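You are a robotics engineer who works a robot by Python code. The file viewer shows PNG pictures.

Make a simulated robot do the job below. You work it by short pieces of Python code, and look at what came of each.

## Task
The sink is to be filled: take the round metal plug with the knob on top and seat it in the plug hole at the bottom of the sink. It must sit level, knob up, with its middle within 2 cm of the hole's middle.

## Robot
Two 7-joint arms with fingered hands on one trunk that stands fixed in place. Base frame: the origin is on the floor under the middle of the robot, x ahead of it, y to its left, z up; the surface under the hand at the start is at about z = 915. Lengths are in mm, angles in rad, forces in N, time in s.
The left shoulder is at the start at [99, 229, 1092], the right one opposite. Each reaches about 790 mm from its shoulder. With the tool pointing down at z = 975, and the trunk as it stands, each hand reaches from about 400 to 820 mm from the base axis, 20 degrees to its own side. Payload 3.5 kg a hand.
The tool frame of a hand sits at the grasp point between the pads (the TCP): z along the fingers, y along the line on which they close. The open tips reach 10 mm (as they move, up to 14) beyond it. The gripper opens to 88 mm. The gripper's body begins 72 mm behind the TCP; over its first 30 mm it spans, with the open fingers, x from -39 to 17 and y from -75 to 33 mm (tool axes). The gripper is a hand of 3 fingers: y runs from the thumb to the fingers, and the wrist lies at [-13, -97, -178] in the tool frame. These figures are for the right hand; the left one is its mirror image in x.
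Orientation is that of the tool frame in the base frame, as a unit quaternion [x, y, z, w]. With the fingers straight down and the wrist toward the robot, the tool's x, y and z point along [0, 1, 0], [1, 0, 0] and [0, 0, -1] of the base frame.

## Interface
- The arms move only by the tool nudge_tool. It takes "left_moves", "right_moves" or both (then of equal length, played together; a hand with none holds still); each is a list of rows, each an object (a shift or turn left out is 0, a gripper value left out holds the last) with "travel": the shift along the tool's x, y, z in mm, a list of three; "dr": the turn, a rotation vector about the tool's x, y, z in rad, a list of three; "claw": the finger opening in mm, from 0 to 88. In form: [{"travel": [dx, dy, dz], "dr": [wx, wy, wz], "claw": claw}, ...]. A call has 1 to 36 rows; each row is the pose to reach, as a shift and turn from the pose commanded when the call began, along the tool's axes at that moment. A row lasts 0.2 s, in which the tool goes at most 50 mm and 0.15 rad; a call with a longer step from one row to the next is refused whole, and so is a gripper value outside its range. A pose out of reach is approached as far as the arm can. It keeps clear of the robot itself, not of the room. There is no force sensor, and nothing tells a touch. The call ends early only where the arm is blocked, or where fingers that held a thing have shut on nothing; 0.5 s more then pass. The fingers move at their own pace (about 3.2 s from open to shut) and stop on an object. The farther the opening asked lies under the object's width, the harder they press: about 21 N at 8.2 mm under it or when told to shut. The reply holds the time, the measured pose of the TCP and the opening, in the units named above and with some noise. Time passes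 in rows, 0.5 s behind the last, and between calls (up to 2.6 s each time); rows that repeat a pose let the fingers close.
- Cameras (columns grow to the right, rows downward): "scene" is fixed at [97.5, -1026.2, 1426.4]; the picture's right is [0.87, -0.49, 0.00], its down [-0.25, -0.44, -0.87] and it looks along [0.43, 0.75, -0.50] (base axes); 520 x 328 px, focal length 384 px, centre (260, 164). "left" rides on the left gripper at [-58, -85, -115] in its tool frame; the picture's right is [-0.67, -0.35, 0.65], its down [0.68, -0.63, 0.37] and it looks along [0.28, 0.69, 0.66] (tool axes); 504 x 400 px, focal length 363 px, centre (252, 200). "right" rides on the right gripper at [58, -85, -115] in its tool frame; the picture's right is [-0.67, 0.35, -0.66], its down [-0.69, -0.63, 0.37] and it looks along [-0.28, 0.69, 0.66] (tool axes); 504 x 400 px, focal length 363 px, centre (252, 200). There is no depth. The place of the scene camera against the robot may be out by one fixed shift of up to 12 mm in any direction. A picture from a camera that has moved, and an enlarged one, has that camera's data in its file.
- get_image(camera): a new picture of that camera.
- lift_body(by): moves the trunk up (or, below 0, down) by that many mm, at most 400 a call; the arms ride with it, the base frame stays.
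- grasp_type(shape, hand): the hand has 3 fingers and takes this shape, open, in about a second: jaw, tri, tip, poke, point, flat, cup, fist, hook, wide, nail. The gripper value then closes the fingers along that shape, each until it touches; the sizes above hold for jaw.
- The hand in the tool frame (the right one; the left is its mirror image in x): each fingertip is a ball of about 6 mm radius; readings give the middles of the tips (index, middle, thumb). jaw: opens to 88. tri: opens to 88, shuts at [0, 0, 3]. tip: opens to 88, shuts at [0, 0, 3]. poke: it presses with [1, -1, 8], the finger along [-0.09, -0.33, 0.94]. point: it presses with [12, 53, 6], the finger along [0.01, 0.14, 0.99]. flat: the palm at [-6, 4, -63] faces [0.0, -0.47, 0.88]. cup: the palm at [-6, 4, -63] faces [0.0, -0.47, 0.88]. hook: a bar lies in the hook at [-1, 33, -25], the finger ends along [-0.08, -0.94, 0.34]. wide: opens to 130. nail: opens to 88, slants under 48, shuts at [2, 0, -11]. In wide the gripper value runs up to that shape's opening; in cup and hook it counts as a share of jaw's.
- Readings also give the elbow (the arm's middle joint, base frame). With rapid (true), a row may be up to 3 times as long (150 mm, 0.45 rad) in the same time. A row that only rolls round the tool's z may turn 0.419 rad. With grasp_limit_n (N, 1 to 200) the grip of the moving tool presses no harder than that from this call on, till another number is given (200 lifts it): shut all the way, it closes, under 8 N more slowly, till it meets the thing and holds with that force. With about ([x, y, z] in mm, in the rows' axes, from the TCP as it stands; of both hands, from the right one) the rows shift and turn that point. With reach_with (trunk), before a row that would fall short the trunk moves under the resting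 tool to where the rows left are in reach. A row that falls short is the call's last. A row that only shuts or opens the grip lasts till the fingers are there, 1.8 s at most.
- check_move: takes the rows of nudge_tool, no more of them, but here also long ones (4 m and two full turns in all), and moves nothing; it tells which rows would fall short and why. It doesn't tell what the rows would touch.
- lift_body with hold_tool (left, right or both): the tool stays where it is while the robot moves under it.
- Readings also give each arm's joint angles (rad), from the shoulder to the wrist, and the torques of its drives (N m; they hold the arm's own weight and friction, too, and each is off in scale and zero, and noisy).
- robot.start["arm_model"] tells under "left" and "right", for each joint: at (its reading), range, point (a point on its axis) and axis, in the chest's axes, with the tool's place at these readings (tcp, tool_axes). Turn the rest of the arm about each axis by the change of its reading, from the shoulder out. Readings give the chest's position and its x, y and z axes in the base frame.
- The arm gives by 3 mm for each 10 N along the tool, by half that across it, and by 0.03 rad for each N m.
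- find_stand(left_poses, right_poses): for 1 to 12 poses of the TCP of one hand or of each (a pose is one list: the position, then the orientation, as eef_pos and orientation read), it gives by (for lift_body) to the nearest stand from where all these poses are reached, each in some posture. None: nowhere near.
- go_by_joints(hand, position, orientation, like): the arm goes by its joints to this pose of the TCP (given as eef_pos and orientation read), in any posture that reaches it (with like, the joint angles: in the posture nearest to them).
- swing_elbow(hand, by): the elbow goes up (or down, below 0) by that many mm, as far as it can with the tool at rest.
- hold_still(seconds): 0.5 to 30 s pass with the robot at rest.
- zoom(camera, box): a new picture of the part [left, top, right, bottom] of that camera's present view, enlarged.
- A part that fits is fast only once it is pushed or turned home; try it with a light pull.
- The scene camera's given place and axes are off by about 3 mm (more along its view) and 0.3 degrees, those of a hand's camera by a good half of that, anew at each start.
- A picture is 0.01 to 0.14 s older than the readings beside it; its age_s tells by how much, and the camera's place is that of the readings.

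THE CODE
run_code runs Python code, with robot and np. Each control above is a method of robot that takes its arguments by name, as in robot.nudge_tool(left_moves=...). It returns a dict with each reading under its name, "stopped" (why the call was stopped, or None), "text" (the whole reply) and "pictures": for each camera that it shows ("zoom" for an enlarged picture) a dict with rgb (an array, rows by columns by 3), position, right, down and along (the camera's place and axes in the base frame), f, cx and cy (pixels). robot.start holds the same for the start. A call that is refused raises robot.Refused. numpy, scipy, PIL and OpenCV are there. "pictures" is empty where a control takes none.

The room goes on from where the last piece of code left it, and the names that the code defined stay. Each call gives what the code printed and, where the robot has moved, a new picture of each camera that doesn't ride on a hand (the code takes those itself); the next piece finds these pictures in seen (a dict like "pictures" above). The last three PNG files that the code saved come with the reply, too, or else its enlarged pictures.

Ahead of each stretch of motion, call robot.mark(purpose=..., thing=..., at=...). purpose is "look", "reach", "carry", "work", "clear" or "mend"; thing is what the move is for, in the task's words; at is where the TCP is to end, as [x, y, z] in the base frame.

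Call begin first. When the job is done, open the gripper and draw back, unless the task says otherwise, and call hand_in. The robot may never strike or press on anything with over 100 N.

Request:
begin()

```text
The code runs in /workdir/runs/start0.
time: 0.0
left_eef_pos: [458.5, -46.4, 1210.3]
left_orientation: [0.707, 0.707, 0.0, -0.001]
left_gripper_width: 87.7
left_shape: jaw
left_fingertips: [[-5.2, 48.5, 2.4], [9.4, 49.8, 3.4], [0.0, -49.9, 0.9]]
left_joint angles: [2.651, 0.698, -1.456, 1.471, 2.429, -1.95, 1.976]
left_joint torques: [8.7, 4.44, 3.99, -3.17, -0.42, -0.29, -0.02]
left_elbow: [295.9, 240.3, 1321.9]
right_eef_pos: [359.4, -453.3, 1080.6]
right_orientation: [0.707, 0.707, 0.0, -0.001]
right_gripper_width: 87.7
right_shape: jaw
right_fingertips: [[5.1, 48.7, 2.0], [-8.8, 50.0, 2.1], [0.7, -50.1, 1.2]]
right_joint angles: [-0.609, 1.51, 1.501, 2.061, 2.32, -1.859, 0.951]
right_joint torques: [1.05, 6.81, 5.28, -1.28, -0.06, 0.31, 0.03]
right_elbow: [32.3, -538.6, 1098.3]
trunk travel left (down, up): [-151.0, 304.0]
chest position: [45.3, -1.2, 1068.0]
chest axes: [[0.9699, 0.0006, -0.2434], [-0.0002, 1.0, 0.0018], [0.2434, -0.0017, 0.9699]]
at 0 s; pictures: scene
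```

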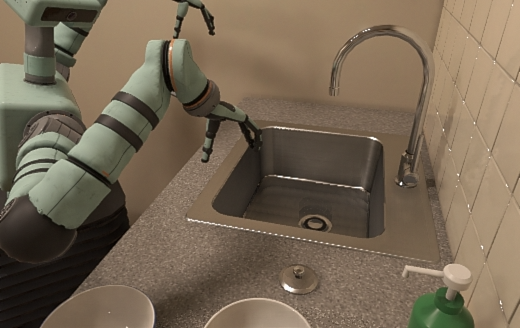

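```python
from PIL import Image
import json
s=robot.start
print({k:v for k,v in s.items() if k not in('pictures','text')})
def save(p,n): Image.fromarray(p['rgb']).save(n)
def info(p): return {k:(np.round(v,4).tolist() if k!='rgb' else v.shape) if not isinstance(v,str) else v for k,v in p.items()}
print(info(s['pictures']['scene']))
z1=robot.zoom(camera='scene',box=[260,245,340,305])['pictures']['zoom'];print(info(z1));save(z1,'z1.png')
z2=robot.zoom(camera='scene',box=[275,190,355,250])['pictures']['zoom'];print(info(z2));save(z2,'z2.png')
r=robot.get_image(camera='right')['pictures']['right'];print(info(r));save(r,'r.png')
```

```text
{'stopped': None, 'time': 0.0, 'left_eef_pos': [458.5, -46.4, 1210.3], 'left_orientation': [0.707, 0.707, 0.0, -0.001], 'left_gripper_width': 87.7, 'left_shape': 'jaw', 'left_fingertips': [[-5.2, 48.5, 2.4], [9.4, 49.8, 3.4], [0.0, -49.9, 0.9]], 'left_joint angles': [2.651, 0.698, -1.456, 1.471, 2.429, -1.95, 1.976], 'left_joint torques': [8.7, 4.44, 3.99, -3.17, -0.42, -0.29, -0.02], 'left_elbow': [295.9, 240.3, 1321.9], 'right_eef_pos': [359.4, -453.3, 1080.6], 'right_orientation': [0.707, 0.707, 0.0, -0.001], 'right_gripper_width': 87.7, 'right_shape': 'jaw', 'right_fingertips': [[5.1, 48.7, 2.0], [-8.8, 50.0, 2.1], [0.7, -50.1, 1.2]], 'right_joint angles': [-0.609, 1.51, 1.501, 2.061, 2.32, -1.859, 0.951], 'right_joint torques': [1.05, 6.81, 5.28, -1.28, -0.06, 0.31, 0.03], 'right_elbow': [32.3, -538.6, 1098.3], 'trunk travel left (down, up)': [-151.0, 304.0], 'chest position': [45.3, -1.2, 1068.0], 'chest axes': [[0.9699, 0.0006, -0.2434], [-0.0002, 1.0, 0.0018], [0.2434, -0.0017, 0.9699]], 'arm_model': {'left': {'at': [2.6515, 0.69831, -1.45543, 1.47061, 2.4295, -1.94866, 1.97589], 'range': [[-1.15192, 2.96706], [-0.40143, 2.56563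], [-2.56563, 2.56563], [0.03491, 2.51327], [-2.86234, 2.86234], [-2.86234, 2.86234], [-3.00197, 3.00197]], 'point': [[36.9, 174.9, 0.4], [46.2, 231.3, 36.1], [85.2, 243.2, 116.7], [178.5, 242.3, 308.0], [201.8, 159.9, 351.3], [225.4, -29.2, 389.5], [268.3, -29.3, 355.0]], 'axis': [[0.0004, -0.9559, -0.2938], [-0.8836, -0.1379, 0.4475], [-0.4315, -0.1315, -0.8925], [0.8987, 0.0239, -0.438], [-0.1217, 0.9729, -0.1967], [-0.8884, 0.3408, -0.3076], [-0.7792, 0.002, 0.6267]], 'slides': [False, False, False, False, False, False, False], 'tcp': [362.9, -42.3, 240.9], 'tool_axes': [[0.0004, 1.0, -0.0026], [0.9695, 0.0002, 0.2452], [0.2452, -0.0026, -0.9695]]}, 'right': {'at': [-0.60964, 1.50901, 1.50116, 2.06158, 2.31937, -1.8593, 0.95051], 'range': [[-1.15192, 2.96706], [-0.40143, 2.56563], [-2.56563, 2.56563], [0.03491, 2.51327], [-2.86234, 2.86234], [-2.86234, 2.86234], [-3.00197, 3.00197]], 'point': [[36.8, -171.1, 1.0], [25.4, -237.4, 4.5], [7.0, -325.9, 4.5], [-18.8, -535.8, 27.6], [40.3, -530.0, 103.0], [159.9, -461.2, 239.9], [202.8, -461.3, 205.4]], 'axis': [[-0.0012, -0.9548, 0.2972], [-0.8213, 0.1705, 0.5445], [-0.2031, -0.9792, 0.0003], [-0.7822, 0.1624, 0.6015], [0.6152, 0.354, 0.7044], [0.8312, -0.503, 0.2369], [0.7791, -0.0023, -0.627]], 'slides': [False, False, False, False, False, False, False], 'tcp': [297.4, -449.0, 91.2], 'tool_axes': [[0.0004, 1.0, -0.0031], [0.9696, 0.0003, 0.2449], [0.2449, -0.0031, -0.9696]]}}}
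{'position': [97.5, -1026.2, 1426.4], 'right': [0.8703, -0.4926, 0.0], 'down': [-0.2465, -0.4355, -0.8658], 'along': [0.4265, 0.7534, -0.5004], 'f': 384.4, 'cx': 260.0, 'cy': 164.0, 'age_s': 0.116, 'rgb': (328, 520, 3)}
{'position': [97.5, -1026.2, 1426.4], 'right': [0.8703, -0.4926, 0.0], 'down': [-0.2465, -0.4355, -0.8658], 'along': [0.4265, 0.7534, -0.5004], 'f': 2101.6, 'cx': 41.3, 'cy': -442.8, 'age_s': 0.116, 'rgb': (328, 520, 3)}
{'position': [97.5, -1026.2, 1426.4], 'right': [0.8703, -0.4926, 0.0], 'down': [-0.2465, -0.4355, -0.8658], 'along': [0.4265, 0.7534, -0.5004], 'f': 2101.6, 'cx': -40.7, 'cy': -142.1, 'age_s': 0.116, 'rgb': (328, 520, 3)}
{'position': [274.2, -394.8, 1193.9], 'right': [0.3488, -0.67, 0.6552], 'down': [-0.6294, -0.6855, -0.3659], 'along': [0.6943, -0.2848, -0.6609], 'f': 362.8, 'cx': 252.0, 'cy': 200.0, 'age_s': 0.115, 'rgb': (400, 504, 3)}
at 0 s; pictures: z1.png, z2.png, r.png
```

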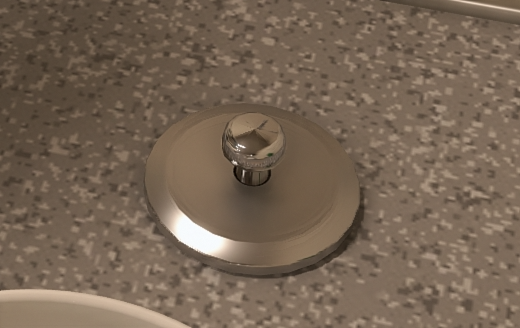

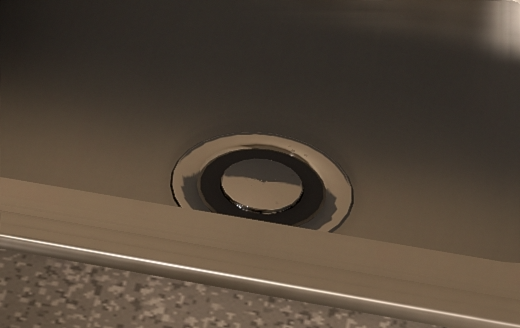

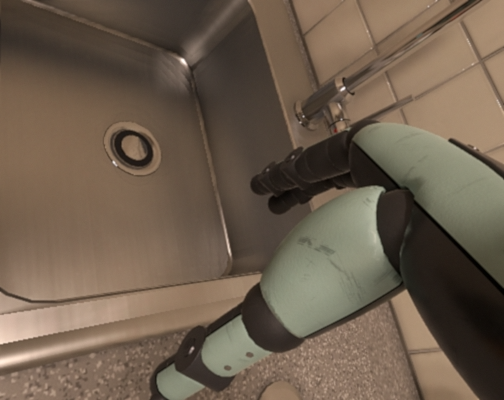

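```python
l=robot.get_image(camera='left')['pictures']['left'];print(info(l));save(l,'l.png')
z3=robot.zoom(camera='right',box=[85,110,185,190])['pictures']['zoom'];print(info(z3));save(z3,'z3.png')
sc=robot.zoom(camera='scene',box=[170,90,460,328])['pictures']['zoom'];print(info(sc));save(sc,'sc.png')
```

```text
{'position': [375.7, -104.3, 1324.3], 'right': [-0.349, -0.6683, -0.657], 'down': [-0.6304, 0.6861, -0.3631], 'along': [0.6934, 0.2875, -0.6607], 'f': 362.8, 'cx': 252.0, 'cy': 200.0, 'age_s': 0.103, 'rgb': (400, 504, 3)}
{'position': [274.2, -394.8, 1193.9], 'right': [0.3488, -0.67, 0.6552], 'down': [-0.6294, -0.6855, -0.3659], 'along': [0.6943, -0.2848, -0.6609], 'f': 1814.0, 'cx': 837.0, 'cy': 450.0, 'age_s': 0.115, 'rgb': (400, 504, 3)}
{'position': [97.5, -1026.2, 1426.4], 'right': [0.8703, -0.4926, 0.0], 'down': [-0.2465, -0.4355, -0.8658], 'along': [0.4265, 0.7534, -0.5004], 'f': 529.8, 'cx': 184.2, 'cy': 102.0, 'age_s': 0.116, 'rgb': (328, 520, 3)}
at 0 s; pictures: l.png, z3.png, sc.png
```

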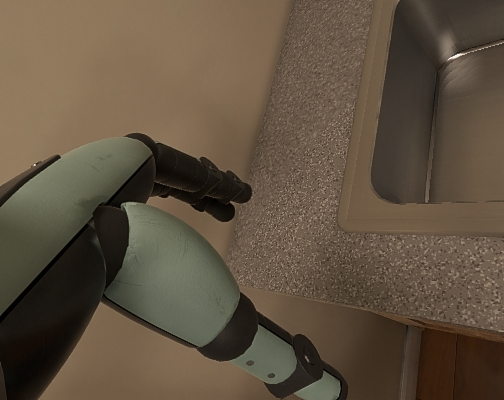

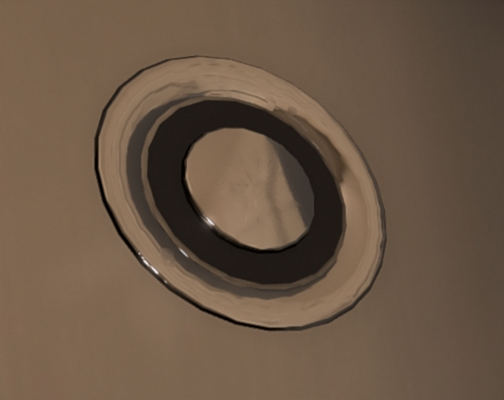

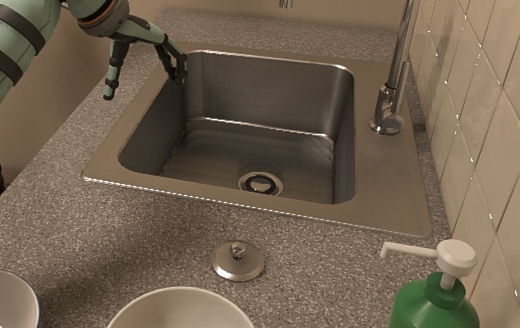

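```python
def ray(p,u,v):
    d=np.array(p['along'])+np.array(p['right'])*(u-p['cx'])/p['f']+np.array(p['down'])*(v-p['cy'])/p['f']
    return np.array(p['position'],float),d/np.linalg.norm(d)
def onz(p,u,v,z):
    o,d=ray(p,u,v);return o+d*(z-o[2])/d[2]
def tri(*rs):
    A=np.zeros((3,3));b=np.zeros(3)
    for o,d in rs:
        M=np.eye(3)-np.outer(d,d);A+=M;b+=M@o
    x=np.linalg.solve(A,b)
    return x,[np.linalg.norm(np.cross(x-o,d)) for o,d in rs]
def proj(p,x):
    d=np.array(x)-np.array(p['position']);z=d@np.array(p['along'])
    return np.array([p['cx']+p['f']*(d@np.array(p['right']))/z,p['cy']+p['f']*(d@np.array(p['down']))/z])
np.set_printoptions(precision=1,suppress=True)
print('hole outer',tri(ray(z2,262,187),ray(z3,240,193)))
print('hole inner',tri(ray(z2,262,184),ray(z3,249,188)))
for z in (915,920,925): print(z,'plug',onz(z1,253,185,z),onz(z1,145,180,z),onz(z1,360,192,z),onz(z1,253,104,z),onz(z1,255,267,z))
for uv in [(83,178),(430,237),(408,62),(165,41),(120,160),(345,203),(352,68),(185,52),(385,127)]: print(uv,onz(sc,*uv,917))
z4=robot.zoom(camera='right',box=[220,320,320,400])['pictures']['zoom'];print(info(z4));save(z4,'z4.png')
z5=robot.zoom(camera='scene',box=[300,10,460,200])['pictures']['zoom'];print(info(z5));save(z5,'z5.png')
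```

```text
hole outer (array([ 637.1, -377.1,  752.1]), [np.float64(3.5978871269220614), np.float64(3.5978871269220387)])
hole inner (array([ 636.9, -377.9,  755.4]), [np.float64(2.712988769156252), np.float64(2.7129887691562042)])
915 plug [ 394.3 -639.7  915. ] [ 365.3 -620.8  915. ] [ 422.4 -659.   915. ] [ 414.7 -610.1  915. ] [ 376.  -667.4  915. ]
920 plug [ 391.4 -643.5  920. ] [ 362.7 -624.8  920. ] [ 419.2 -662.5  920. ] [ 411.6 -614.1  920. ] [ 373.3 -670.9  920. ]
925 plug [ 388.5 -647.2  925. ] [ 360.1 -628.8  925. ] [ 416.  -666.1  925. ] [ 408.5 -618.2  925. ] [ 370.5 -674.4  925. ]
(83, 178) [ 280.9 -386.   917. ]
(430, 237) [ 639.7 -733.8  917. ]
(408, 62) [1049.2 -349.2  917. ]
(165, 41) [635.7  18.  917. ]
(120, 160) [ 349.2 -371.1  917. ]
(345, 203) [ 590.2 -627.5  917. ]
(352, 68) [ 919.7 -310.1  917. ]
(185, 52) [646.3 -60.5 917. ]
(385, 127) [ 798.4 -512.2  917. ]
{'position': [274.2, -394.8, 1193.9], 'right': [0.3488, -0.67, 0.6552], 'down': [-0.6294, -0.6855, -0.3659], 'along': [0.6943, -0.2848, -0.6609], 'f': 1814.0, 'cx': 162.0, 'cy': -600.0, 'age_s': 0.115, 'rgb': (400, 504, 3)}
{'position': [97.5, -1026.2, 1426.4], 'right': [0.8703, -0.4926, 0.0], 'down': [-0.2465, -0.4355, -0.8658], 'along': [0.4265, 0.7534, -0.5004], 'f': 663.7, 'cx': 71.2, 'cy': 265.9, 'age_s': 0.116, 'rgb': (328, 520, 3)}
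at 0 s; pictures: z4.png, z5.png
```

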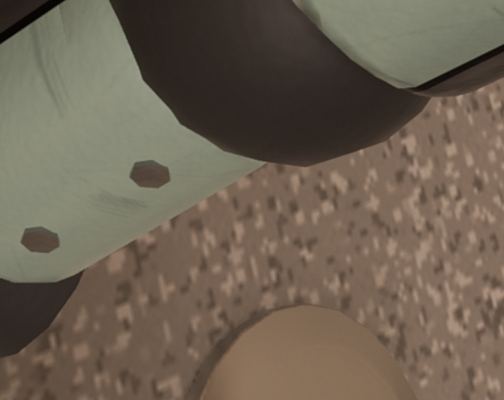

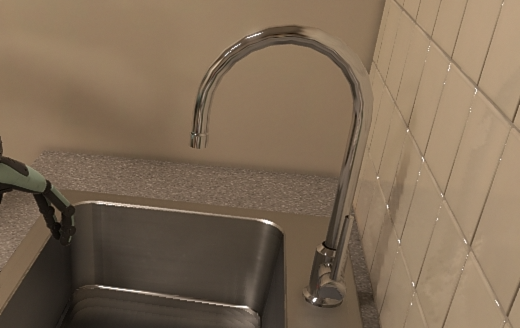

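```python
from scipy.optimize import least_squares
from scipy.spatial.transform import Rotation as Rot
print('tap base',tri(ray(z5,325,293),ray(r,305,114)))
base=onz(z5,325,293,920);print(base)
pts=[(199,146),(199,125),(203,95),(215,70),(235,50),(260,38),(290,34),(320,42),(345,62),(360,90),(362,120),(354,160),(343,205),(333,245)]
for ang in (110,120,130,136,145,155,170):
    u=np.array([np.cos(np.radians(ang)),np.sin(np.radians(ang)),0]);n=np.array([-u[1],u[0],0])
    P=[]
    for uv in pts:
        o,d=ray(z5,*uv);x=o+d*((base-o)@n)/(d@n);P.append([(x-base)@u,x[2]])
    P=np.array(P)
    f=least_squares(lambda c:np.linalg.norm(P[2:11]-c[:2],axis=1)-c[2],[100,1200,100])
    print(ang,f.x,np.abs(f.fun).max().round(1),P[[0,1,-3,-2,-1]].tolist().__repr__()[:0],P[[0,1,-3,-2,-1]].ravel(),base+u*P[0,0])
for z in (960,980,1000): print('bowls',z,onz(s['pictures']['scene'],258,298,z),onz(s['pictures']['scene'],205,326,z),onz(s['pictures']['scene'],311,326,z),'|',onz(s['pictures']['scene'],110,286,z),onz(s['pictures']['scene'],155,315,z))
hz=robot.zoom(camera='scene',box=[170,70,290,180])['pictures']['zoom'];save(hz,'hz.png')
```

```text
tap base (array([ 789. , -519.9,  925. ]), [np.float64(5.756569141349818), np.float64(5.756569141350017)])
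[ 805.7 -508.9  920. ]
110 [ 111.  1146.1  114.7] 3.2  [ 225.  1086.4  228.5 1117.8    1.3 1120.     2.4 1056.7    3.7  996.2] [ 728.7 -297.5  920. ]
120 [ 105.  1159.5  104.4] 1.2  [ 208.1 1101.   211.1 1131.3    1.3 1120.1    2.3 1056.9    3.6  996.6] [ 701.7 -328.8  920. ]
130 [ 102.5 1167.4   99.6] 0.8  [ 199.1 1113.9  201.9 1143.1    1.3 1120.1    2.3 1057.1    3.6  996.9] [ 677.7 -356.4  920. ]
136 [ 102.6 1170.1   98.8] 1.5  [ 196.9 1121.2  199.6 1149.9    1.3 1120.2    2.4 1057.2    3.6  997.1] [ 664.1 -372.2  920. ]
145 [ 105.  1171.8  100.2] 2.5  [ 197.7 1132.1  200.3 1159.9    1.4 1120.3    2.4 1057.4    3.8  997.4] [ 643.8 -395.6  920. ]
155 [ 111.4 1169.8  105.9] 4.0  [ 204.4 1144.7  207.  1171.5    1.5 1120.4    2.6 1057.6    4.1  997.7] [ 620.4 -422.5  920. ]
170 [ 131.6 1156.   126.9] 6.3  [ 229.1 1166.5  231.8 1191.4    1.8 1120.5    3.2 1058.     4.9  998.4] [ 580.  -469.1  920. ]
bowls 960 [ 292.9 -675.   960. ] [ 204.3 -681.   960. ] [ 333.6 -754.3  960. ] | [ 102.7 -540.4  960. ] [ 148.5 -628.4  960. ]
bowls 980 [ 284.5 -690.   980. ] [ 199.7 -695.8  980. ] [ 323.5 -765.9  980. ] | [ 102.5 -561.2  980. ] [ 146.3 -645.5  980. ]
bowls 1000 [ 276.1 -705.1 1000. ] [ 195.1 -710.6 1000. ] [ 313.4 -777.6 1000. ] | [ 102.3 -582.1 1000. ] [ 144.1 -662.5 1000. ]
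at 0 s; pictures: hz.png
```

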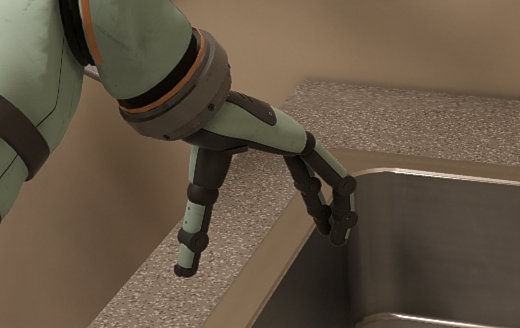

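```python
cmd_p=np.array(s['right_eef_pos']);cmd_R=Rot.from_quat(s['right_orientation'])
Rdown=Rot.from_matrix(np.array([[0,1,0],[1,0,0],[0,0,-1]]).T)
def Ryaw(deg): return Rot.from_euler('z',deg,degrees=True)*Rdown
def rows_for(ps,Rs,claws=None):
    out=[]
    for i,(p,R) in enumerate(zip(ps,Rs)):
        row={'travel':cmd_R.inv().apply(np.array(p)-cmd_p).tolist(),'dr':(cmd_R.inv()*R).as_rotvec().tolist()}
        if claws is not None and claws[i] is not None: row['claw']=float(claws[i])
        out.append(row)
    return out
for y1,y2 in ((0,0),(-20,-20),(-30,-20)):
    ps=[[392,-642,1000],[392,-642,940],[392,-642,990],[540,-470,985],[637,-377,840],[637,-377,775]]
    Rs=[Ryaw(y1)]*3+[Ryaw((y1+y2)/2)]+[Ryaw(y2)]*2
    c=robot.check_move(right_moves=rows_for(ps,Rs));print(y1,y2,c['text'])
```

```text
0 0 every row is in reach
right fingertips at the last pose, as now bent (base frame): [[685.0, -371.0, 775.0], [686.0, -385.0, 774.0], [586.0, -376.0, 776.0]]
-20 -20 every row is in reach
right fingertips at the last pose, as now bent (base frame): [[684.0, -388.0, 775.0], [680.0, -402.0, 774.0], [589.0, -359.0, 776.0]]
-30 -20 every row is in reach
right fingertips at the last pose, as now bent (base frame): [[684.0, -388.0, 775.0], [680.0, -402.0, 774.0], [589.0, -359.0, 776.0]]
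at 0 s; pictures: scene
```

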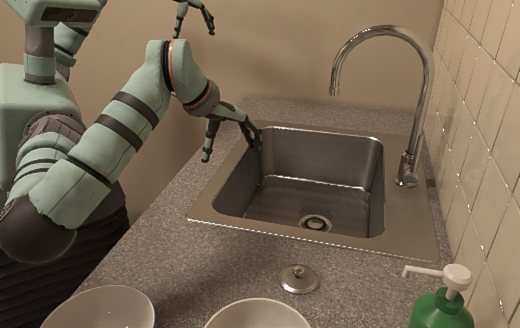

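```python
from scipy.spatial.transform import Slerp
from scipy.interpolate import PchipInterpolator
cmd_claw=88.
def show(o):
    print('stopped',o['stopped'],'t',o['time'])
    for k in ('right_eef_pos','right_orientation','right_gripper_width','right_fingertips','right_joint angles','right_joint torques','right_elbow','chest position'): print(' ',k,o.get(k))
def play(ps,Rs,claws=None,**kw):
    global cmd_p,cmd_R,cmd_claw
    o=robot.nudge_tool(right_moves=rows_for(ps,Rs,claws),**kw)
    cmd_p=np.array(ps[-1],float);cmd_R=Rs[-1]
    if claws is not None: cmd_claw=claws[-1]
    show(o);return o
def ease(n):
    t=np.arange(1,n+1)/n;return t*t*(3-2*t)
def move(p,R=None,claw=None,n=8,**kw):
    R=cmd_R if R is None else R;e=ease(n)
    ps=[cmd_p+(np.array(p)-cmd_p)*a for a in e]
    sl=Slerp([0,1],Rot.concatenate([cmd_R,R]));Rs=[sl(min(a,1)) for a in e]
    cl=None if claw is None else [cmd_claw+(claw-cmd_claw)*(i+1)/n for i in range(n)]
    return play(ps,Rs,cl,**kw)
robot.mark(purpose='reach',thing='the round metal plug with the knob',at=[392,-642,940])
o=move([392,-642,995],Ryaw(-20),claw=50,n=9)
r2=robot.get_image(camera='right')['pictures']['right'];print(info(r2));save(r2,'r2.png')
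u,v=proj(r2,[392,-642,928]);print(u,v)
z6=robot.zoom(camera='right',box=[int(u-90),int(v-72),int(u+90),int(v+72)])['pictures']['zoom'];print(info(z6));save(z6,'z6.png')
```

```text
stopped None t 2.9
  right_eef_pos [392.5, -640.6, 994.3]
  right_orientation [0.82, 0.573, -0.001, 0.0]
  right_gripper_width 49.8
  right_fingertips [[5.0, 29.6, 3.0], [-8.8, 29.1, 3.6], [0.4, -31.0, 2.7]]
  right_joint angles [-0.503, 1.459, 1.101, 1.595, 1.922, -1.566, 0.621]
  right_joint torques [1.02, 9.58, 6.41, 0.42, 0.04, 0.29, 0.05]
  right_elbow [37.5, -542.8, 1068.8]
  chest position [45.4, -1.6, 1068.0]
{'position': [330.9, -556.4, 1109.9], 'right': [0.0972, -0.7503, 0.6539], 'down': [-0.8276, -0.4259, -0.3656], 'along': [0.5528, -0.5056, -0.6623], 'f': 362.8, 'cx': 252.0, 'cy': 200.0, 'age_s': 0.106, 'rgb': (400, 504, 3)}
162.40595717635904 296.2309889225219
{'position': [330.9, -556.4, 1109.9], 'right': [0.0972, -0.7503, 0.6539], 'down': [-0.8276, -0.4259, -0.3656], 'along': [0.5528, -0.5056, -0.6623], 'f': 1007.8, 'cx': 502.0, 'cy': -66.7, 'age_s': 0.106, 'rgb': (400, 504, 3)}
at 3 s; pictures: scene, r2.png, z6.png
```

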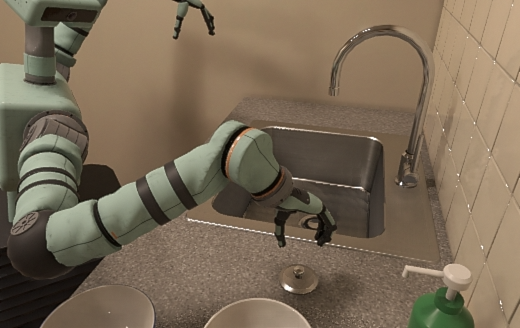

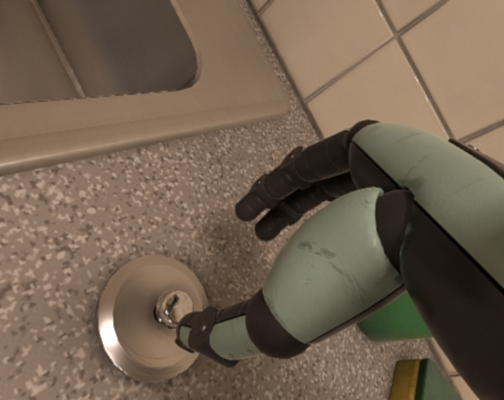

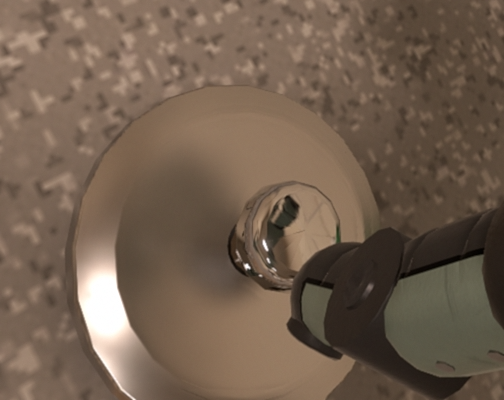

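```python
z7=robot.zoom(camera='right',box=[75,248,245,388])['pictures']['zoom'];print(info(z7))
z8=robot.zoom(camera='scene',box=[255,225,345,297])['pictures']['zoom'];print(info(z8))
z9=robot.zoom(camera='scene',box=[270,259,330,297])['pictures']['zoom'];print(info(z9))
def big(p,n,k=2): Image.fromarray(p['rgb']).resize((p['rgb'].shape[1]*k,p['rgb'].shape[0]*k),Image.LANCZOS).save(n)
big(z7,'z7.png');big(z8,'z8.png');big(z9,'z9.png')
print('knob',tri(ray(z1,254,142),ray(z6,289,236)))
print('knob top',tri(ray(z1,254,131),ray(z6,301,230)))
```

```text
{'position': [330.9, -556.4, 1109.9], 'right': [0.0972, -0.7503, 0.6539], 'down': [-0.8276, -0.4259, -0.3656], 'along': [0.5528, -0.5056, -0.6623], 'f': 1036.6, 'cx': 514.9, 'cy': -137.1, 'age_s': 0.106, 'rgb': (400, 504, 3)}
{'position': [97.5, -1026.2, 1426.4], 'right': [0.8703, -0.4926, 0.0], 'down': [-0.2465, -0.4355, -0.8658], 'along': [0.4265, 0.7534, -0.5004], 'f': 1751.3, 'cx': 77.8, 'cy': -277.9, 'age_s': 0.107, 'rgb': (328, 520, 3)}
{'position': [97.5, -1026.2, 1426.4], 'right': [0.8703, -0.4926, 0.0], 'down': [-0.2465, -0.4355, -0.8658], 'along': [0.4265, 0.7534, -0.5004], 'f': 3318.3, 'cx': -85.3, 'cy': -820.0, 'age_s': 0.107, 'rgb': (328, 520, 3)}
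knob (array([ 386.2, -645.4,  941.3]), [np.float64(2.734436031731077), np.float64(2.7344360317311436)])
knob top (array([ 386.3, -645.2,  945.8]), [np.float64(2.5609603976987874), np.float64(2.5609603976987243)])
at 3 s; pictures: z7.png, z8.png, z9.png
```

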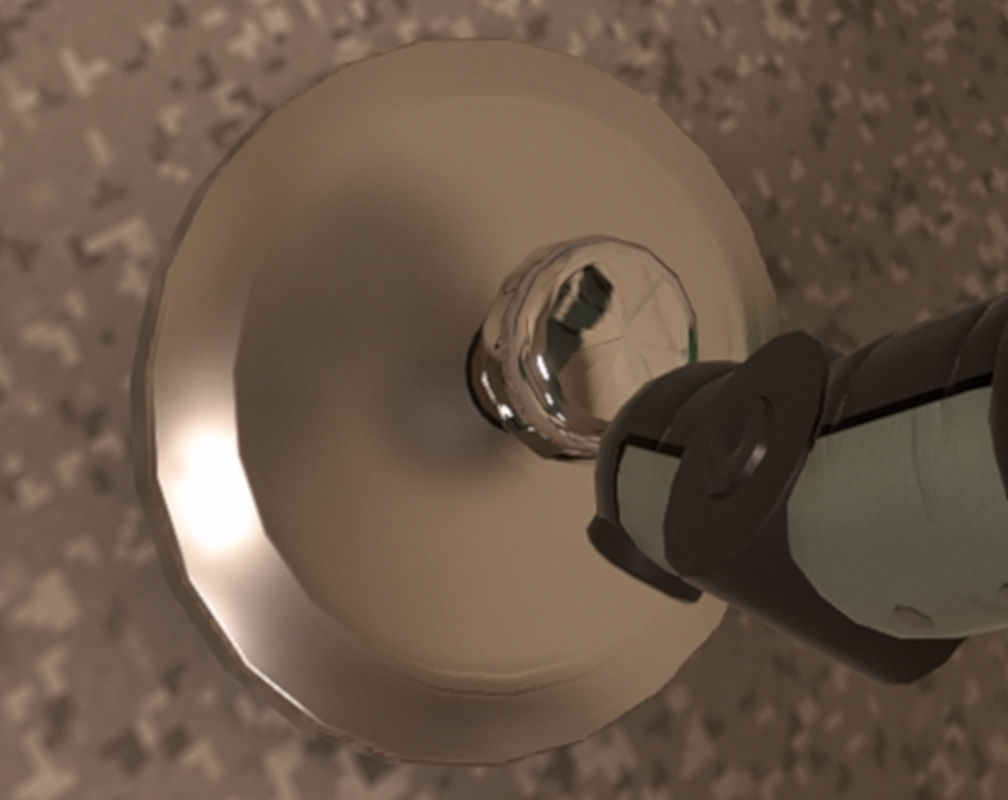

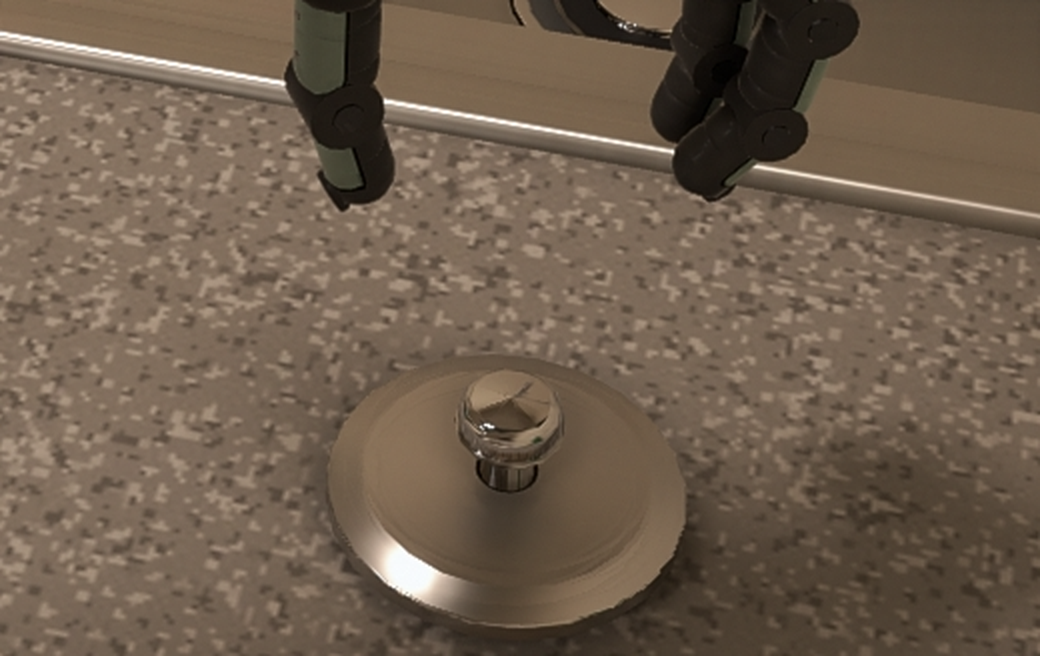

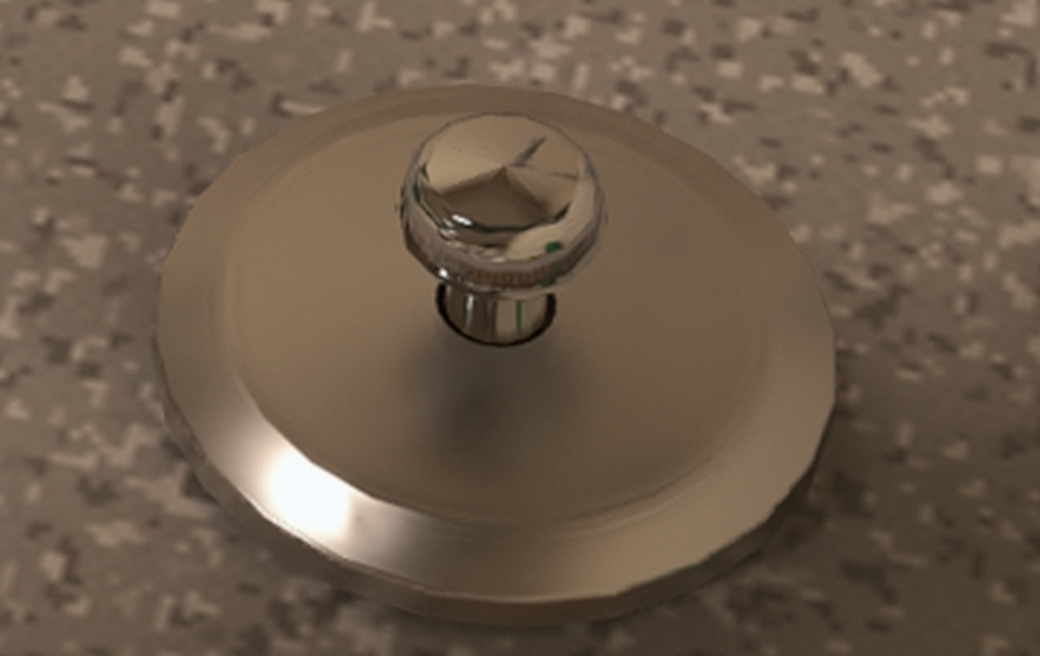

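```python
def tips(o):
    R=Rot.from_quat(o['right_orientation']);return np.array(o['right_eef_pos'])+R.apply(np.array(o['right_fingertips']))
T=tips(o);print(T)
for t,uv in zip(T,[(682,112),(703,165),(362,172)]):
    oo,d=ray(z8,uv[0]/2,uv[1]/2);e=(t-oo)-d*((t-oo)@d);print(proj(z8,t)*2,uv,'shift',e)
print('thumb in z7',proj(z7,T[2])*2,'tips in r2',[proj(r2,t) for t in T])
T0=tips(s);print([proj(hz,t) for t in T0])
def sh(p,d):
    q=dict(p);q['position']=np.array(p['position'])+d;return q
e7=[(450,39),(530,42),(620,85),(700,165),(750,235),(350,68),(270,122),(205,195),(165,290),(152,390),(158,490),(187,580),(245,662),(320,722),(410,757),(500,763),(590,738),(680,672)]
e9=[(160,300),(180,230),(240,152),(340,103),(480,84),(600,102),(700,152),(790,235),(835,360),(815,455),(775,510),(700,565),(615,596),(520,602),(420,587),(325,555),(245,503),(190,435)]
e4=[(200,395),(225,345),(260,318),(305,305),(350,315),(385,350),(412,395)]
def res(x):
    c=x[:3];rad=x[3];d=x[4:7];zt=x[7];out=[]
    for p,E,k,w in ((z7,e7,2,1),(sh(z9,d),e9,2,1),(z4,e4,1,.3)):
        for u,v in E: out.append(w*(np.linalg.norm((onz(p,u/k,v/k,c[2])-c)[:2])-rad))
    for t,uv in zip(T,[(682,112),(703,165),(362,172)]):
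        oo,dd=ray(sh(z8,d),uv[0]/2,uv[1]/2);out+=list(np.cross(t-oo,dd))
    top=np.array([c[0],c[1],zt])
    for p,uv in ((z7,(622,340)),(sh(z9,d),(504,167))):
        oo,dd=ray(p,uv[0]/2,uv[1]/2);out+=list(2*np.cross(top-oo,dd))
    out+=list(d/8)
    return np.array(out)
f=least_squares(res,[388,-645,922,34,0,0,0,945]);print(f.x,np.abs(f.fun).max());print(f.fun)
dsc=f.x[4:7];pc=f.x[:3]
def zat(p,u,v,c):
    oo,d=ray(p,u,v);t=((c[:2]-oo[:2])@d[:2])/(d[:2]@d[:2]);return oo+d*t
print('stem base',zat(sh(z9,dsc),497/2,303/2,pc),'equator',zat(sh(z9,dsc),502/2,208/2,pc))
print('knob dia',np.linalg.norm(onz(sh(z9,dsc),398/2,205/2,940)-onz(sh(z9,dsc),606/2,212/2,940)))
print('hole',tri(ray(sh(z2,dsc),262,187),ray(z3,240,193)))
```

```text
[[ 422.  -646.1  991.3]
 [ 416.8 -658.9  990.7]
 [ 363.5 -629.6  991.6]]
[674.4 159.5] (682, 112) shift [-4.1 -3.9 -6.6]
[693.7 213.4] (703, 165) shift [-4.4 -3.8 -6.6]
[356.6 212.3] (362, 172) shift [-3.3 -3.5 -5.3]
thumb in z7 [730.3 462.7] tips in r2 [array([249. , 212.8]), array([266.8, 232.9]), array([199.6, 329. ])]
[array([327.2, 238.4]), array([339.4, 247. ]), array([187.7, 277.6])]
[ 385.7 -648.1  916.9   34.1   -4.4   -3.8   -6.   939.5] 1.1247705940659856
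[ 0.2  0.5 -0.3 -1.1 -0.3 -0.  -0.1  0.3  0.1 -0.2 -0.   0.1 -0.1 -0.1
 -0.1  0.2  0.3  0.2 -0.6 -0.4  0.3  0.1  0.2  0.5 -0.1 -0.1 -0.1  0.1
  0.1  0.3  0.5  0.1 -0.3 -0.1  0.  -0.3 -0.3  0.1  0.1  0.2  0.5  0.4
  0.5  0.4 -0.1  0.2  0.3 -0.2  0.  -0.6  1.1  0.6 -0.1  0.2 -0.2  0.1
  0.1  0.1 -0.6 -0.5 -0.7]
stem base [ 385.8 -648.2  920.9] equator [ 385.7 -648.1  934. ]
knob dia 20.245287796679232
hole (array([ 638.8, -376.9,  744.2]), [np.float64(0.018273293610992405), np.float64(0.018273293610965264)])
at 3 s; pictures: none, as the robot has not moved
```

```python
robot.mark(purpose='reach',thing='the round metal plug with the knob',at=[386,-647.5,936])
o=move([386,-647.5,936],claw=36,n=6)
z10=robot.zoom(camera='scene',box=[260,245,340,300])['pictures']['zoom'];big(z10,'z10.png')
r3=robot.zoom(camera='right',box=[130,170,350,370])['pictures']['zoom'];big(r3,'r3.png')
print(tips(o),proj(r3,[385.7,-648.1,939.5])*2,proj(sh(z10,dsc),[385.7,-648.1,939.5])*2,[proj(sh(z10,dsc),t)*2 for t in tips(o)])
```

```text
stopped None t 4.5
  right_eef_pos [385.6, -645.9, 936.6]
  right_orientation [0.82, 0.573, -0.001, 0.0]
  right_gripper_width 36.3
  right_fingertips [[5.0, 23.4, 2.9], [-9.1, 24.7, 3.3], [0.0, -25.3, 3.3]]
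  right_joint angles [-0.476, 1.365, 0.969, 1.646, 1.808, -1.426, 0.557]
  right_joint torques [0.95, 10.48, 6.61, 0.52, 0.03, 0.3, 0.04]
  right_elbow [21.4, -537.1, 1040.8]
  chest position [45.3, -1.6, 1068.0]
[[ 409.3 -649.3  933.7]
 [ 405.7 -662.9  933.3]
 [ 361.8 -637.2  933.3]] [537.1 394.3] [510.1 282.6] [array([647. , 258.1]), array([682.9, 330.4]), array([326.2, 325.9])]
at 5 s; pictures: scene, z10.png, r3.png
```

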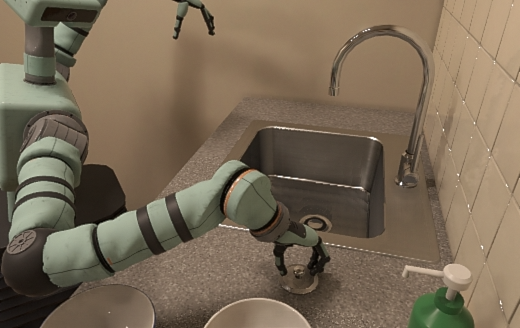

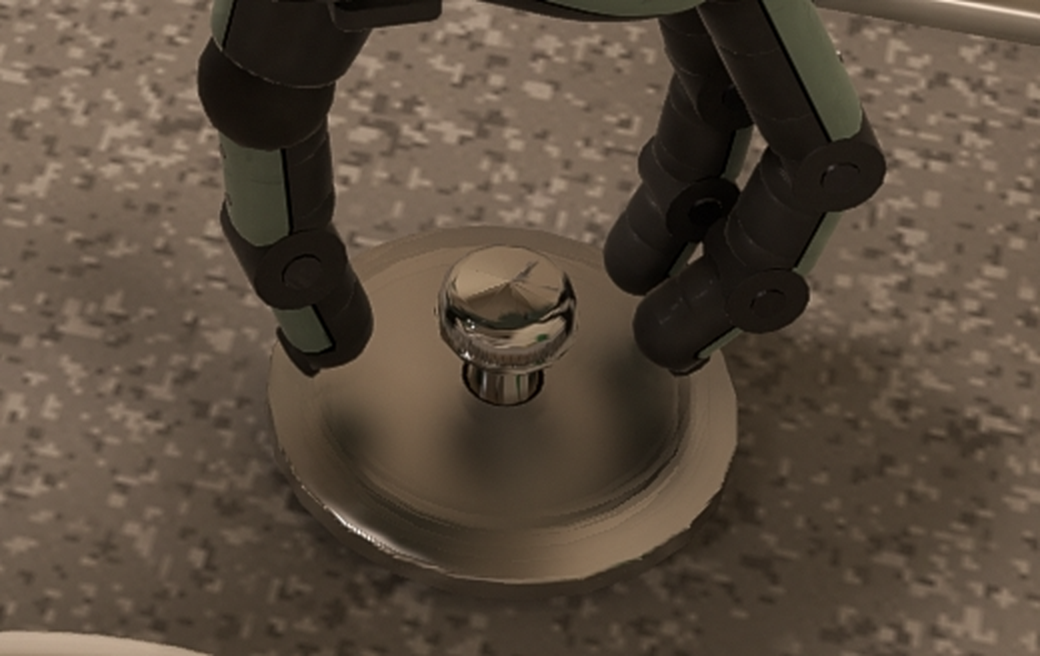

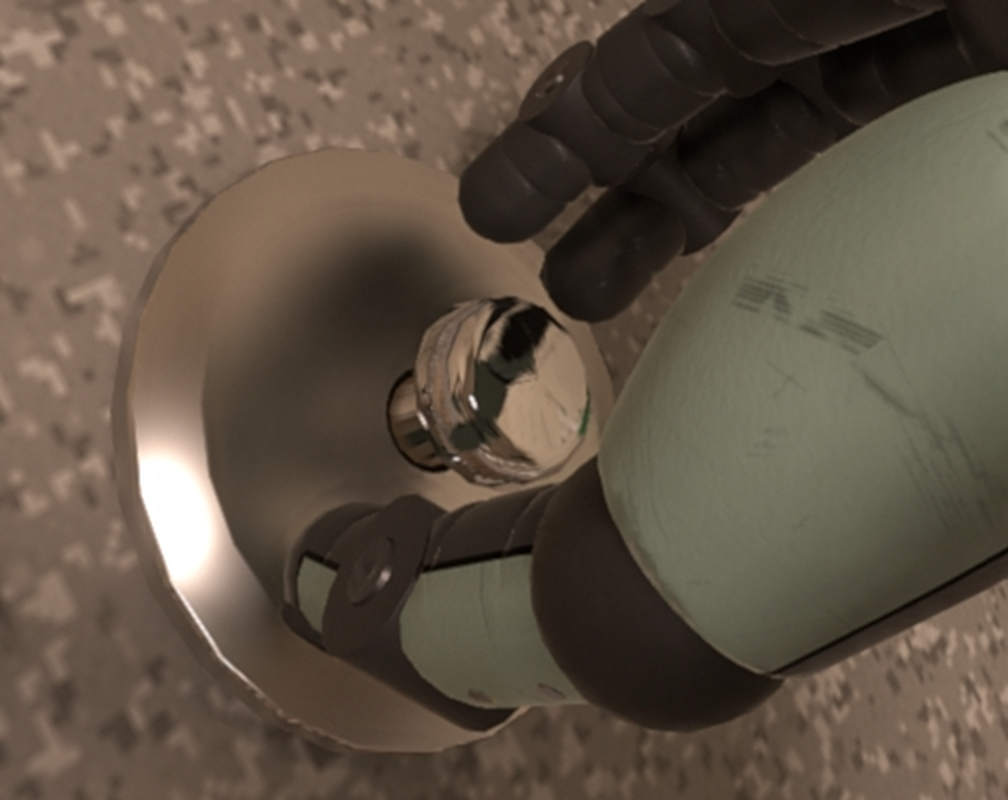

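```python
o=play([cmd_p.copy()],[cmd_R],[0],grasp_limit_n=15)
z10=robot.zoom(camera='scene',box=[260,245,340,300])['pictures']['zoom'];big(z10,'z10.png')
r4=robot.zoom(camera='right',box=[130,170,350,370])['pictures']['zoom'];big(r4,'r4.png')
print(o['text'])
```

```text
stopped None t 6.2
  right_eef_pos [385.1, -646.1, 936.6]
  right_orientation [0.82, 0.573, -0.001, 0.0]
  right_gripper_width 13.3
  right_fingertips [[4.2, 10.1, 3.4], [-8.5, 13.4, 2.7], [-0.2, -13.9, 1.9]]
  right_joint angles [-0.478, 1.363, 0.97, 1.646, 1.808, -1.428, 0.557]
  right_joint torques [1.13, 10.11, 6.69, 0.94, 0.02, 0.37, 0.02]
  right_elbow [21.1, -537.3, 1040.7]
  chest position [45.3, -1.6, 1068.0]
time: 6.2
left_eef_pos: [458.2, -46.4, 1210.4]
left_orientation: [0.707, 0.707, -0.001, -0.001]
left_gripper_width: 87.7
left_shape: jaw
left_fingertips: [[-5.2, 48.5, 2.4], [9.4, 49.8, 3.4], [0.0, -49.9, 0.9]]
left_joint angles: [2.653, 0.7, -1.456, 1.471, 2.431, -1.95, 1.976]
left_joint torques: [8.54, 4.71, 3.9, -2.89, -0.47, -0.24, 0.01]
left_elbow: [293.2, 240.6, 1325.0]
right_eef_pos: [385.1, -646.1, 936.6]
right_orientation: [0.82, 0.573, -0.001, 0.0]
right_gripper_width: 13.3
right_shape: jaw
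right_fingertips: [[4.2, 10.1, 3.4], [-8.5, 13.4, 2.7], [-0.2, -13.9, 1.9]]
right_joint angles: [-0.478, 1.363, 0.97, 1.646, 1.808, -1.428, 0.557]
right_joint torques: [1.13, 10.11, 6.69, 0.94, 0.02, 0.37, 0.02]
right_elbow: [21.1, -537.3, 1040.7]
right joints allow a turn about the tool's z of: [1.92, -1.396]
trunk travel left (down, up): [-151.0, 304.0]
chest position: [45.3, -1.6, 1068.0]
chest axes: [[0.9699, 0.0005, -0.2434], [0.0, 1.0, 0.0022], [0.2434, -0.0021, 0.9699]]
at 6 s; pictures: scene, z10.png, r4.png
```

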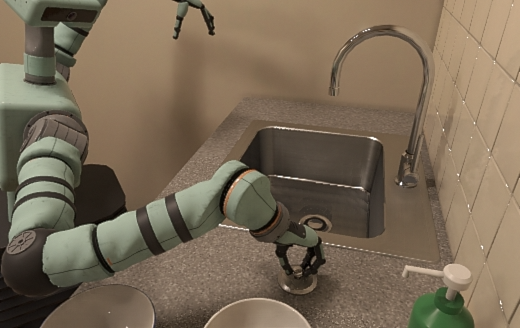

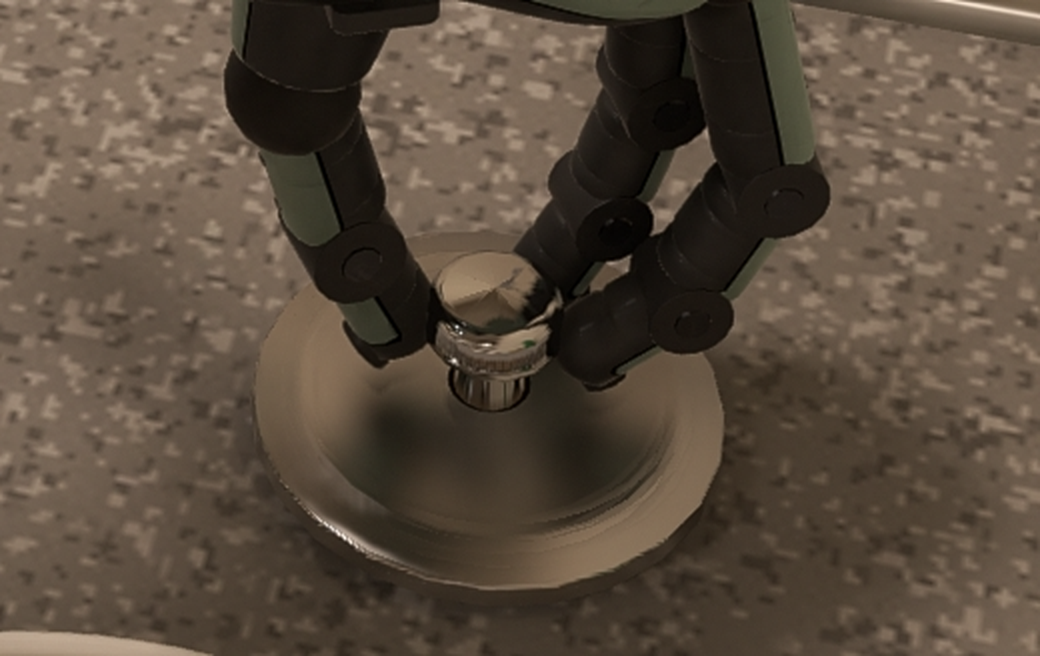

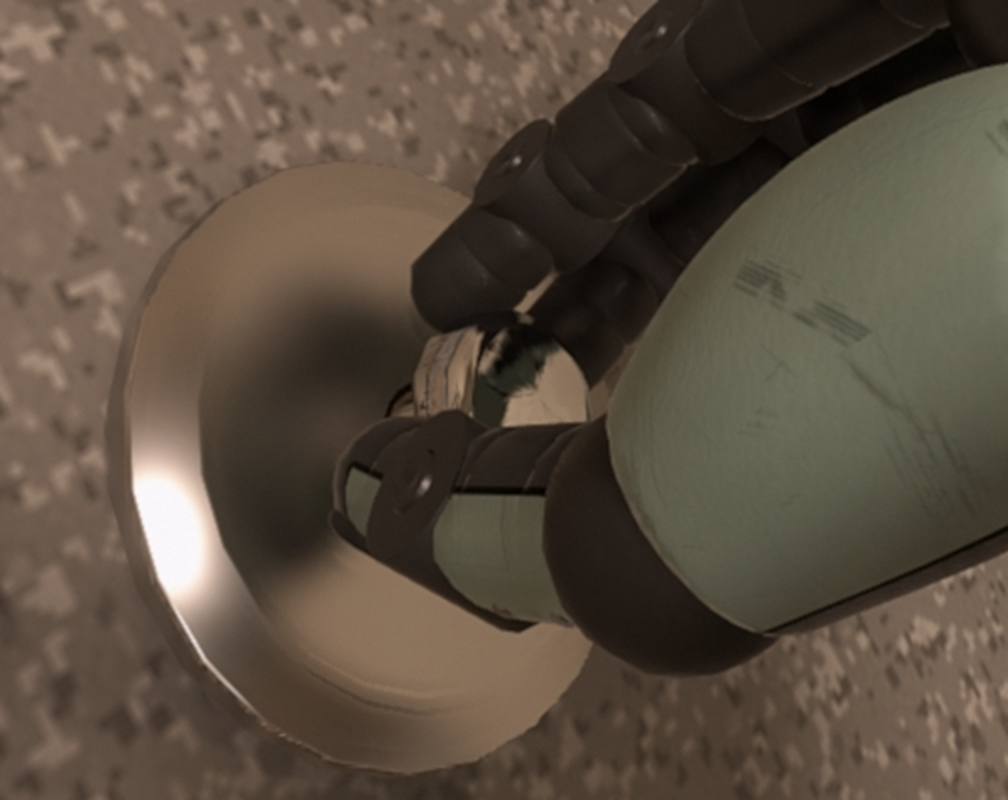

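```python
am=s['arm_model']['right'];at=np.array(am['at']);PT=np.array(am['point']);AX=np.array(am['axis']);AX/=np.linalg.norm(AX,axis=1)[:,None]
def chest(o): return np.array(o['chest position']),np.array(o['chest axes']).T
def fk(q,ch):
    R=ch[1].copy();t=ch[0].copy();P=[];A=[]
    for i in range(7):
        P.append(R@PT[i]+t);A.append(R@AX[i])
        Ri=Rot.from_rotvec(AX[i]*(q[i]-at[i])).as_matrix()
        t=t+R@(PT[i]-Ri@PT[i]);R=R@Ri
    return R@np.array(am['tcp'])+t,R@np.array(am['tool_axes']).T,np.array(P),np.array(A)
def ik(q,p,Rt,ch):
    q=np.array(q,float)
    for _ in range(30):
        x,R,P,A=fk(q,ch)
        e=np.r_[(p-x)/1000,(Rt*Rot.from_matrix(R).inv()).as_rotvec()]
        J=np.vstack([np.cross(A,x-P).T/1000,A.T])
        q+=J.T@np.linalg.solve(J@J.T+1e-6*np.eye(6),e)
    return q
def follow(q,p1,R1,ch,n=15):
    x,R,_,_=fk(q,ch);sl=Slerp([0,1],Rot.concatenate([Rot.from_matrix(R),R1]))
    for a in np.linspace(0,1,n)[1:]: q=ik(q,x+(np.array(p1)-x)*a,sl(a),ch)
    return q
ch=chest(o)
np.set_printoptions(precision=2,suppress=True)
q=follow(s['right_joint angles'],[392,-642,995],Ryaw(-20),ch);print(q,fk(q,ch)[2][3])
q=follow(q,[386,-647,936],Ryaw(-20),ch);print(q,fk(q,ch)[2][3])
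print(fk(o['right_joint angles'],ch)[0],fk(o['right_joint angles'],ch)[2])
for yaw in (-45,-20,0,20,40):
    q=o['right_joint angles']
    for p,yy in (([386,-647,985],-20),([550,-450,975],yaw),([639,-377,840],yaw),([639,-377,768],yaw)):
        q=follow(q,p,Ryaw(yy),ch);P=fk(q,ch)[2];print(yaw,p,q,'elbow',P[3],'wrist',P[5])
```

```text
[-0.49  1.47  1.07  1.57  1.92 -1.55  0.6 ] [  40.57 -540.12 1070.27]
[-0.46  1.37  0.94  1.62  1.8  -1.41  0.54] [  26.53 -537.62 1042.63]
[ 382.51 -643.47  940.86] [[  81.24 -172.68 1059.64]
 [  72.9  -239.4  1063.87]
 [  49.87 -326.37 1055.15]
 [  22.97 -537.02 1042.53]
 [ 103.8  -583.45 1065.39]
 [ 286.78 -621.94 1118.44]
 [ 318.01 -633.36 1074.57]]
-45 [386, -647, 985] [-0.49  1.44  1.07  1.58  1.9  -1.53  0.58] elbow [  35.02 -539.54 1063.75] wrist [ 290.59 -625.79 1162.8 ]
-45 [550, -450, 975] [-0.65  2.25  0.81  1.66  1.79 -1.35  1.77] elbow [ 202.32 -472.28 1206.49] wrist [ 472.5  -390.49 1152.82]
-45 [639, -377, 840] [-1.08  2.74  0.83  1.29  1.72 -0.99  1.89] elbow [ 319.77 -377.68 1161.03] wrist [ 561.5  -317.49 1017.82]
-45 [639, -377, 768] [-1.24  2.84  0.81  1.19  1.62 -0.86  1.97] elbow [ 337.41 -362.66 1119.92] wrist [ 561.5  -317.49  945.82]
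-20 [386, -647, 985] [-0.49  1.44  1.07  1.58  1.9  -1.53  0.58] elbow [  35.02 -539.54 1063.75] wrist [ 290.59 -625.79 1162.8 ]
-20 [550, -450, 975] [-0.56  2.14  0.73  1.67  1.82 -1.05  1.16] elbow [ 177.33 -490.23 1196.6 ] wrist [ 454.6  -428.81 1152.81]
-20 [639, -377, 840] [-1.03  2.66  0.73  1.35  1.68 -0.6   1.36] elbow [ 304.26 -396.67 1171.47] wrist [ 543.6  -355.81 1017.81]
-20 [639, -377, 768] [-1.2   2.77  0.7   1.26  1.49 -0.45  1.53] elbow [ 326.25 -380.22 1132.17] wrist [ 543.6  -355.82  945.81]
0 [386, -647, 985] [-0.49  1.44  1.07  1.58  1.9  -1.53  0.58] elbow [  35.02 -539.54 1063.75] wrist [ 290.59 -625.79 1162.8 ]
0 [550, -450, 975] [-0.49  2.12  0.62  1.6   2.09 -0.87  0.52] elbow [ 170.56 -494.03 1194.76] wrist [ 453.09 -462.7  1152.8 ]
0 [639, -377, 840] [-1.04  2.63  0.69  1.3   2.13 -0.37  0.5 ] elbow [ 298.22 -406.82 1168.8 ] wrist [ 542.09 -389.7  1017.8 ]
0 [639, -377, 768] [-1.23  2.73  0.7   1.2   2.09 -0.2   0.49] elbow [ 319.58 -393.16 1127.57] wrist [ 542.09 -389.7   945.8 ]
20 [386, -647, 985] [-0.49  1.44  1.07  1.58  1.9  -1.53  0.58] elbow [  35.02 -539.54 1063.75] wrist [ 290.59 -625.79 1162.8 ]
20 [550, -450, 975] [-0.49  2.18  0.51  1.47  2.62 -0.86 -0.21] elbow [ 180.45 -485.72 1202.7 ] wrist [ 463.27 -495.06 1152.79]
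20 [639, -377, 840] [-1.15  2.6   0.8   1.16  2.87 -0.5  -0.5 ] elbow [ 297.55 -416.37 1150.65] wrist [ 552.27 -422.05 1017.8 ]
20 [639, -377, 768] [-1.39  2.68  0.93  1.04  2.91 -0.41 -0.65] elbow [ 310.78 -411.68 1101.17] wrist [ 552.27 -422.05  945.8 ]
40 [386, -647, 985] [-0.49  1.44  1.07  1.58  1.9  -1.53  0.58] elbow [  35.02 -539.54 1063.75] wrist [ 290.59 -625.79 1162.8 ]
40 [550, -450, 975] [-0.61  2.29  0.48  1.26  3.14 -1.08 -0.79] elbow [ 207.17 -468.34 1208.49] wrist [ 483.91 -521.99 1152.8 ]
40 [639, -377, 840] [-1.22  2.69  0.75  0.91  3.42 -0.86 -1.04] elbow [ 313.71 -400.81 1132.09] wrist [ 572.91 -448.98 1017.8 ]
40 [639, -377, 768] [-1.44  2.78  0.84  0.76  3.49 -0.82 -1.17] elbow [ 325.21 -391.06 1079.42] wrist [ 572.91 -448.98  945.8 ]
at 6 s; pictures: none, as the robot has not moved
```

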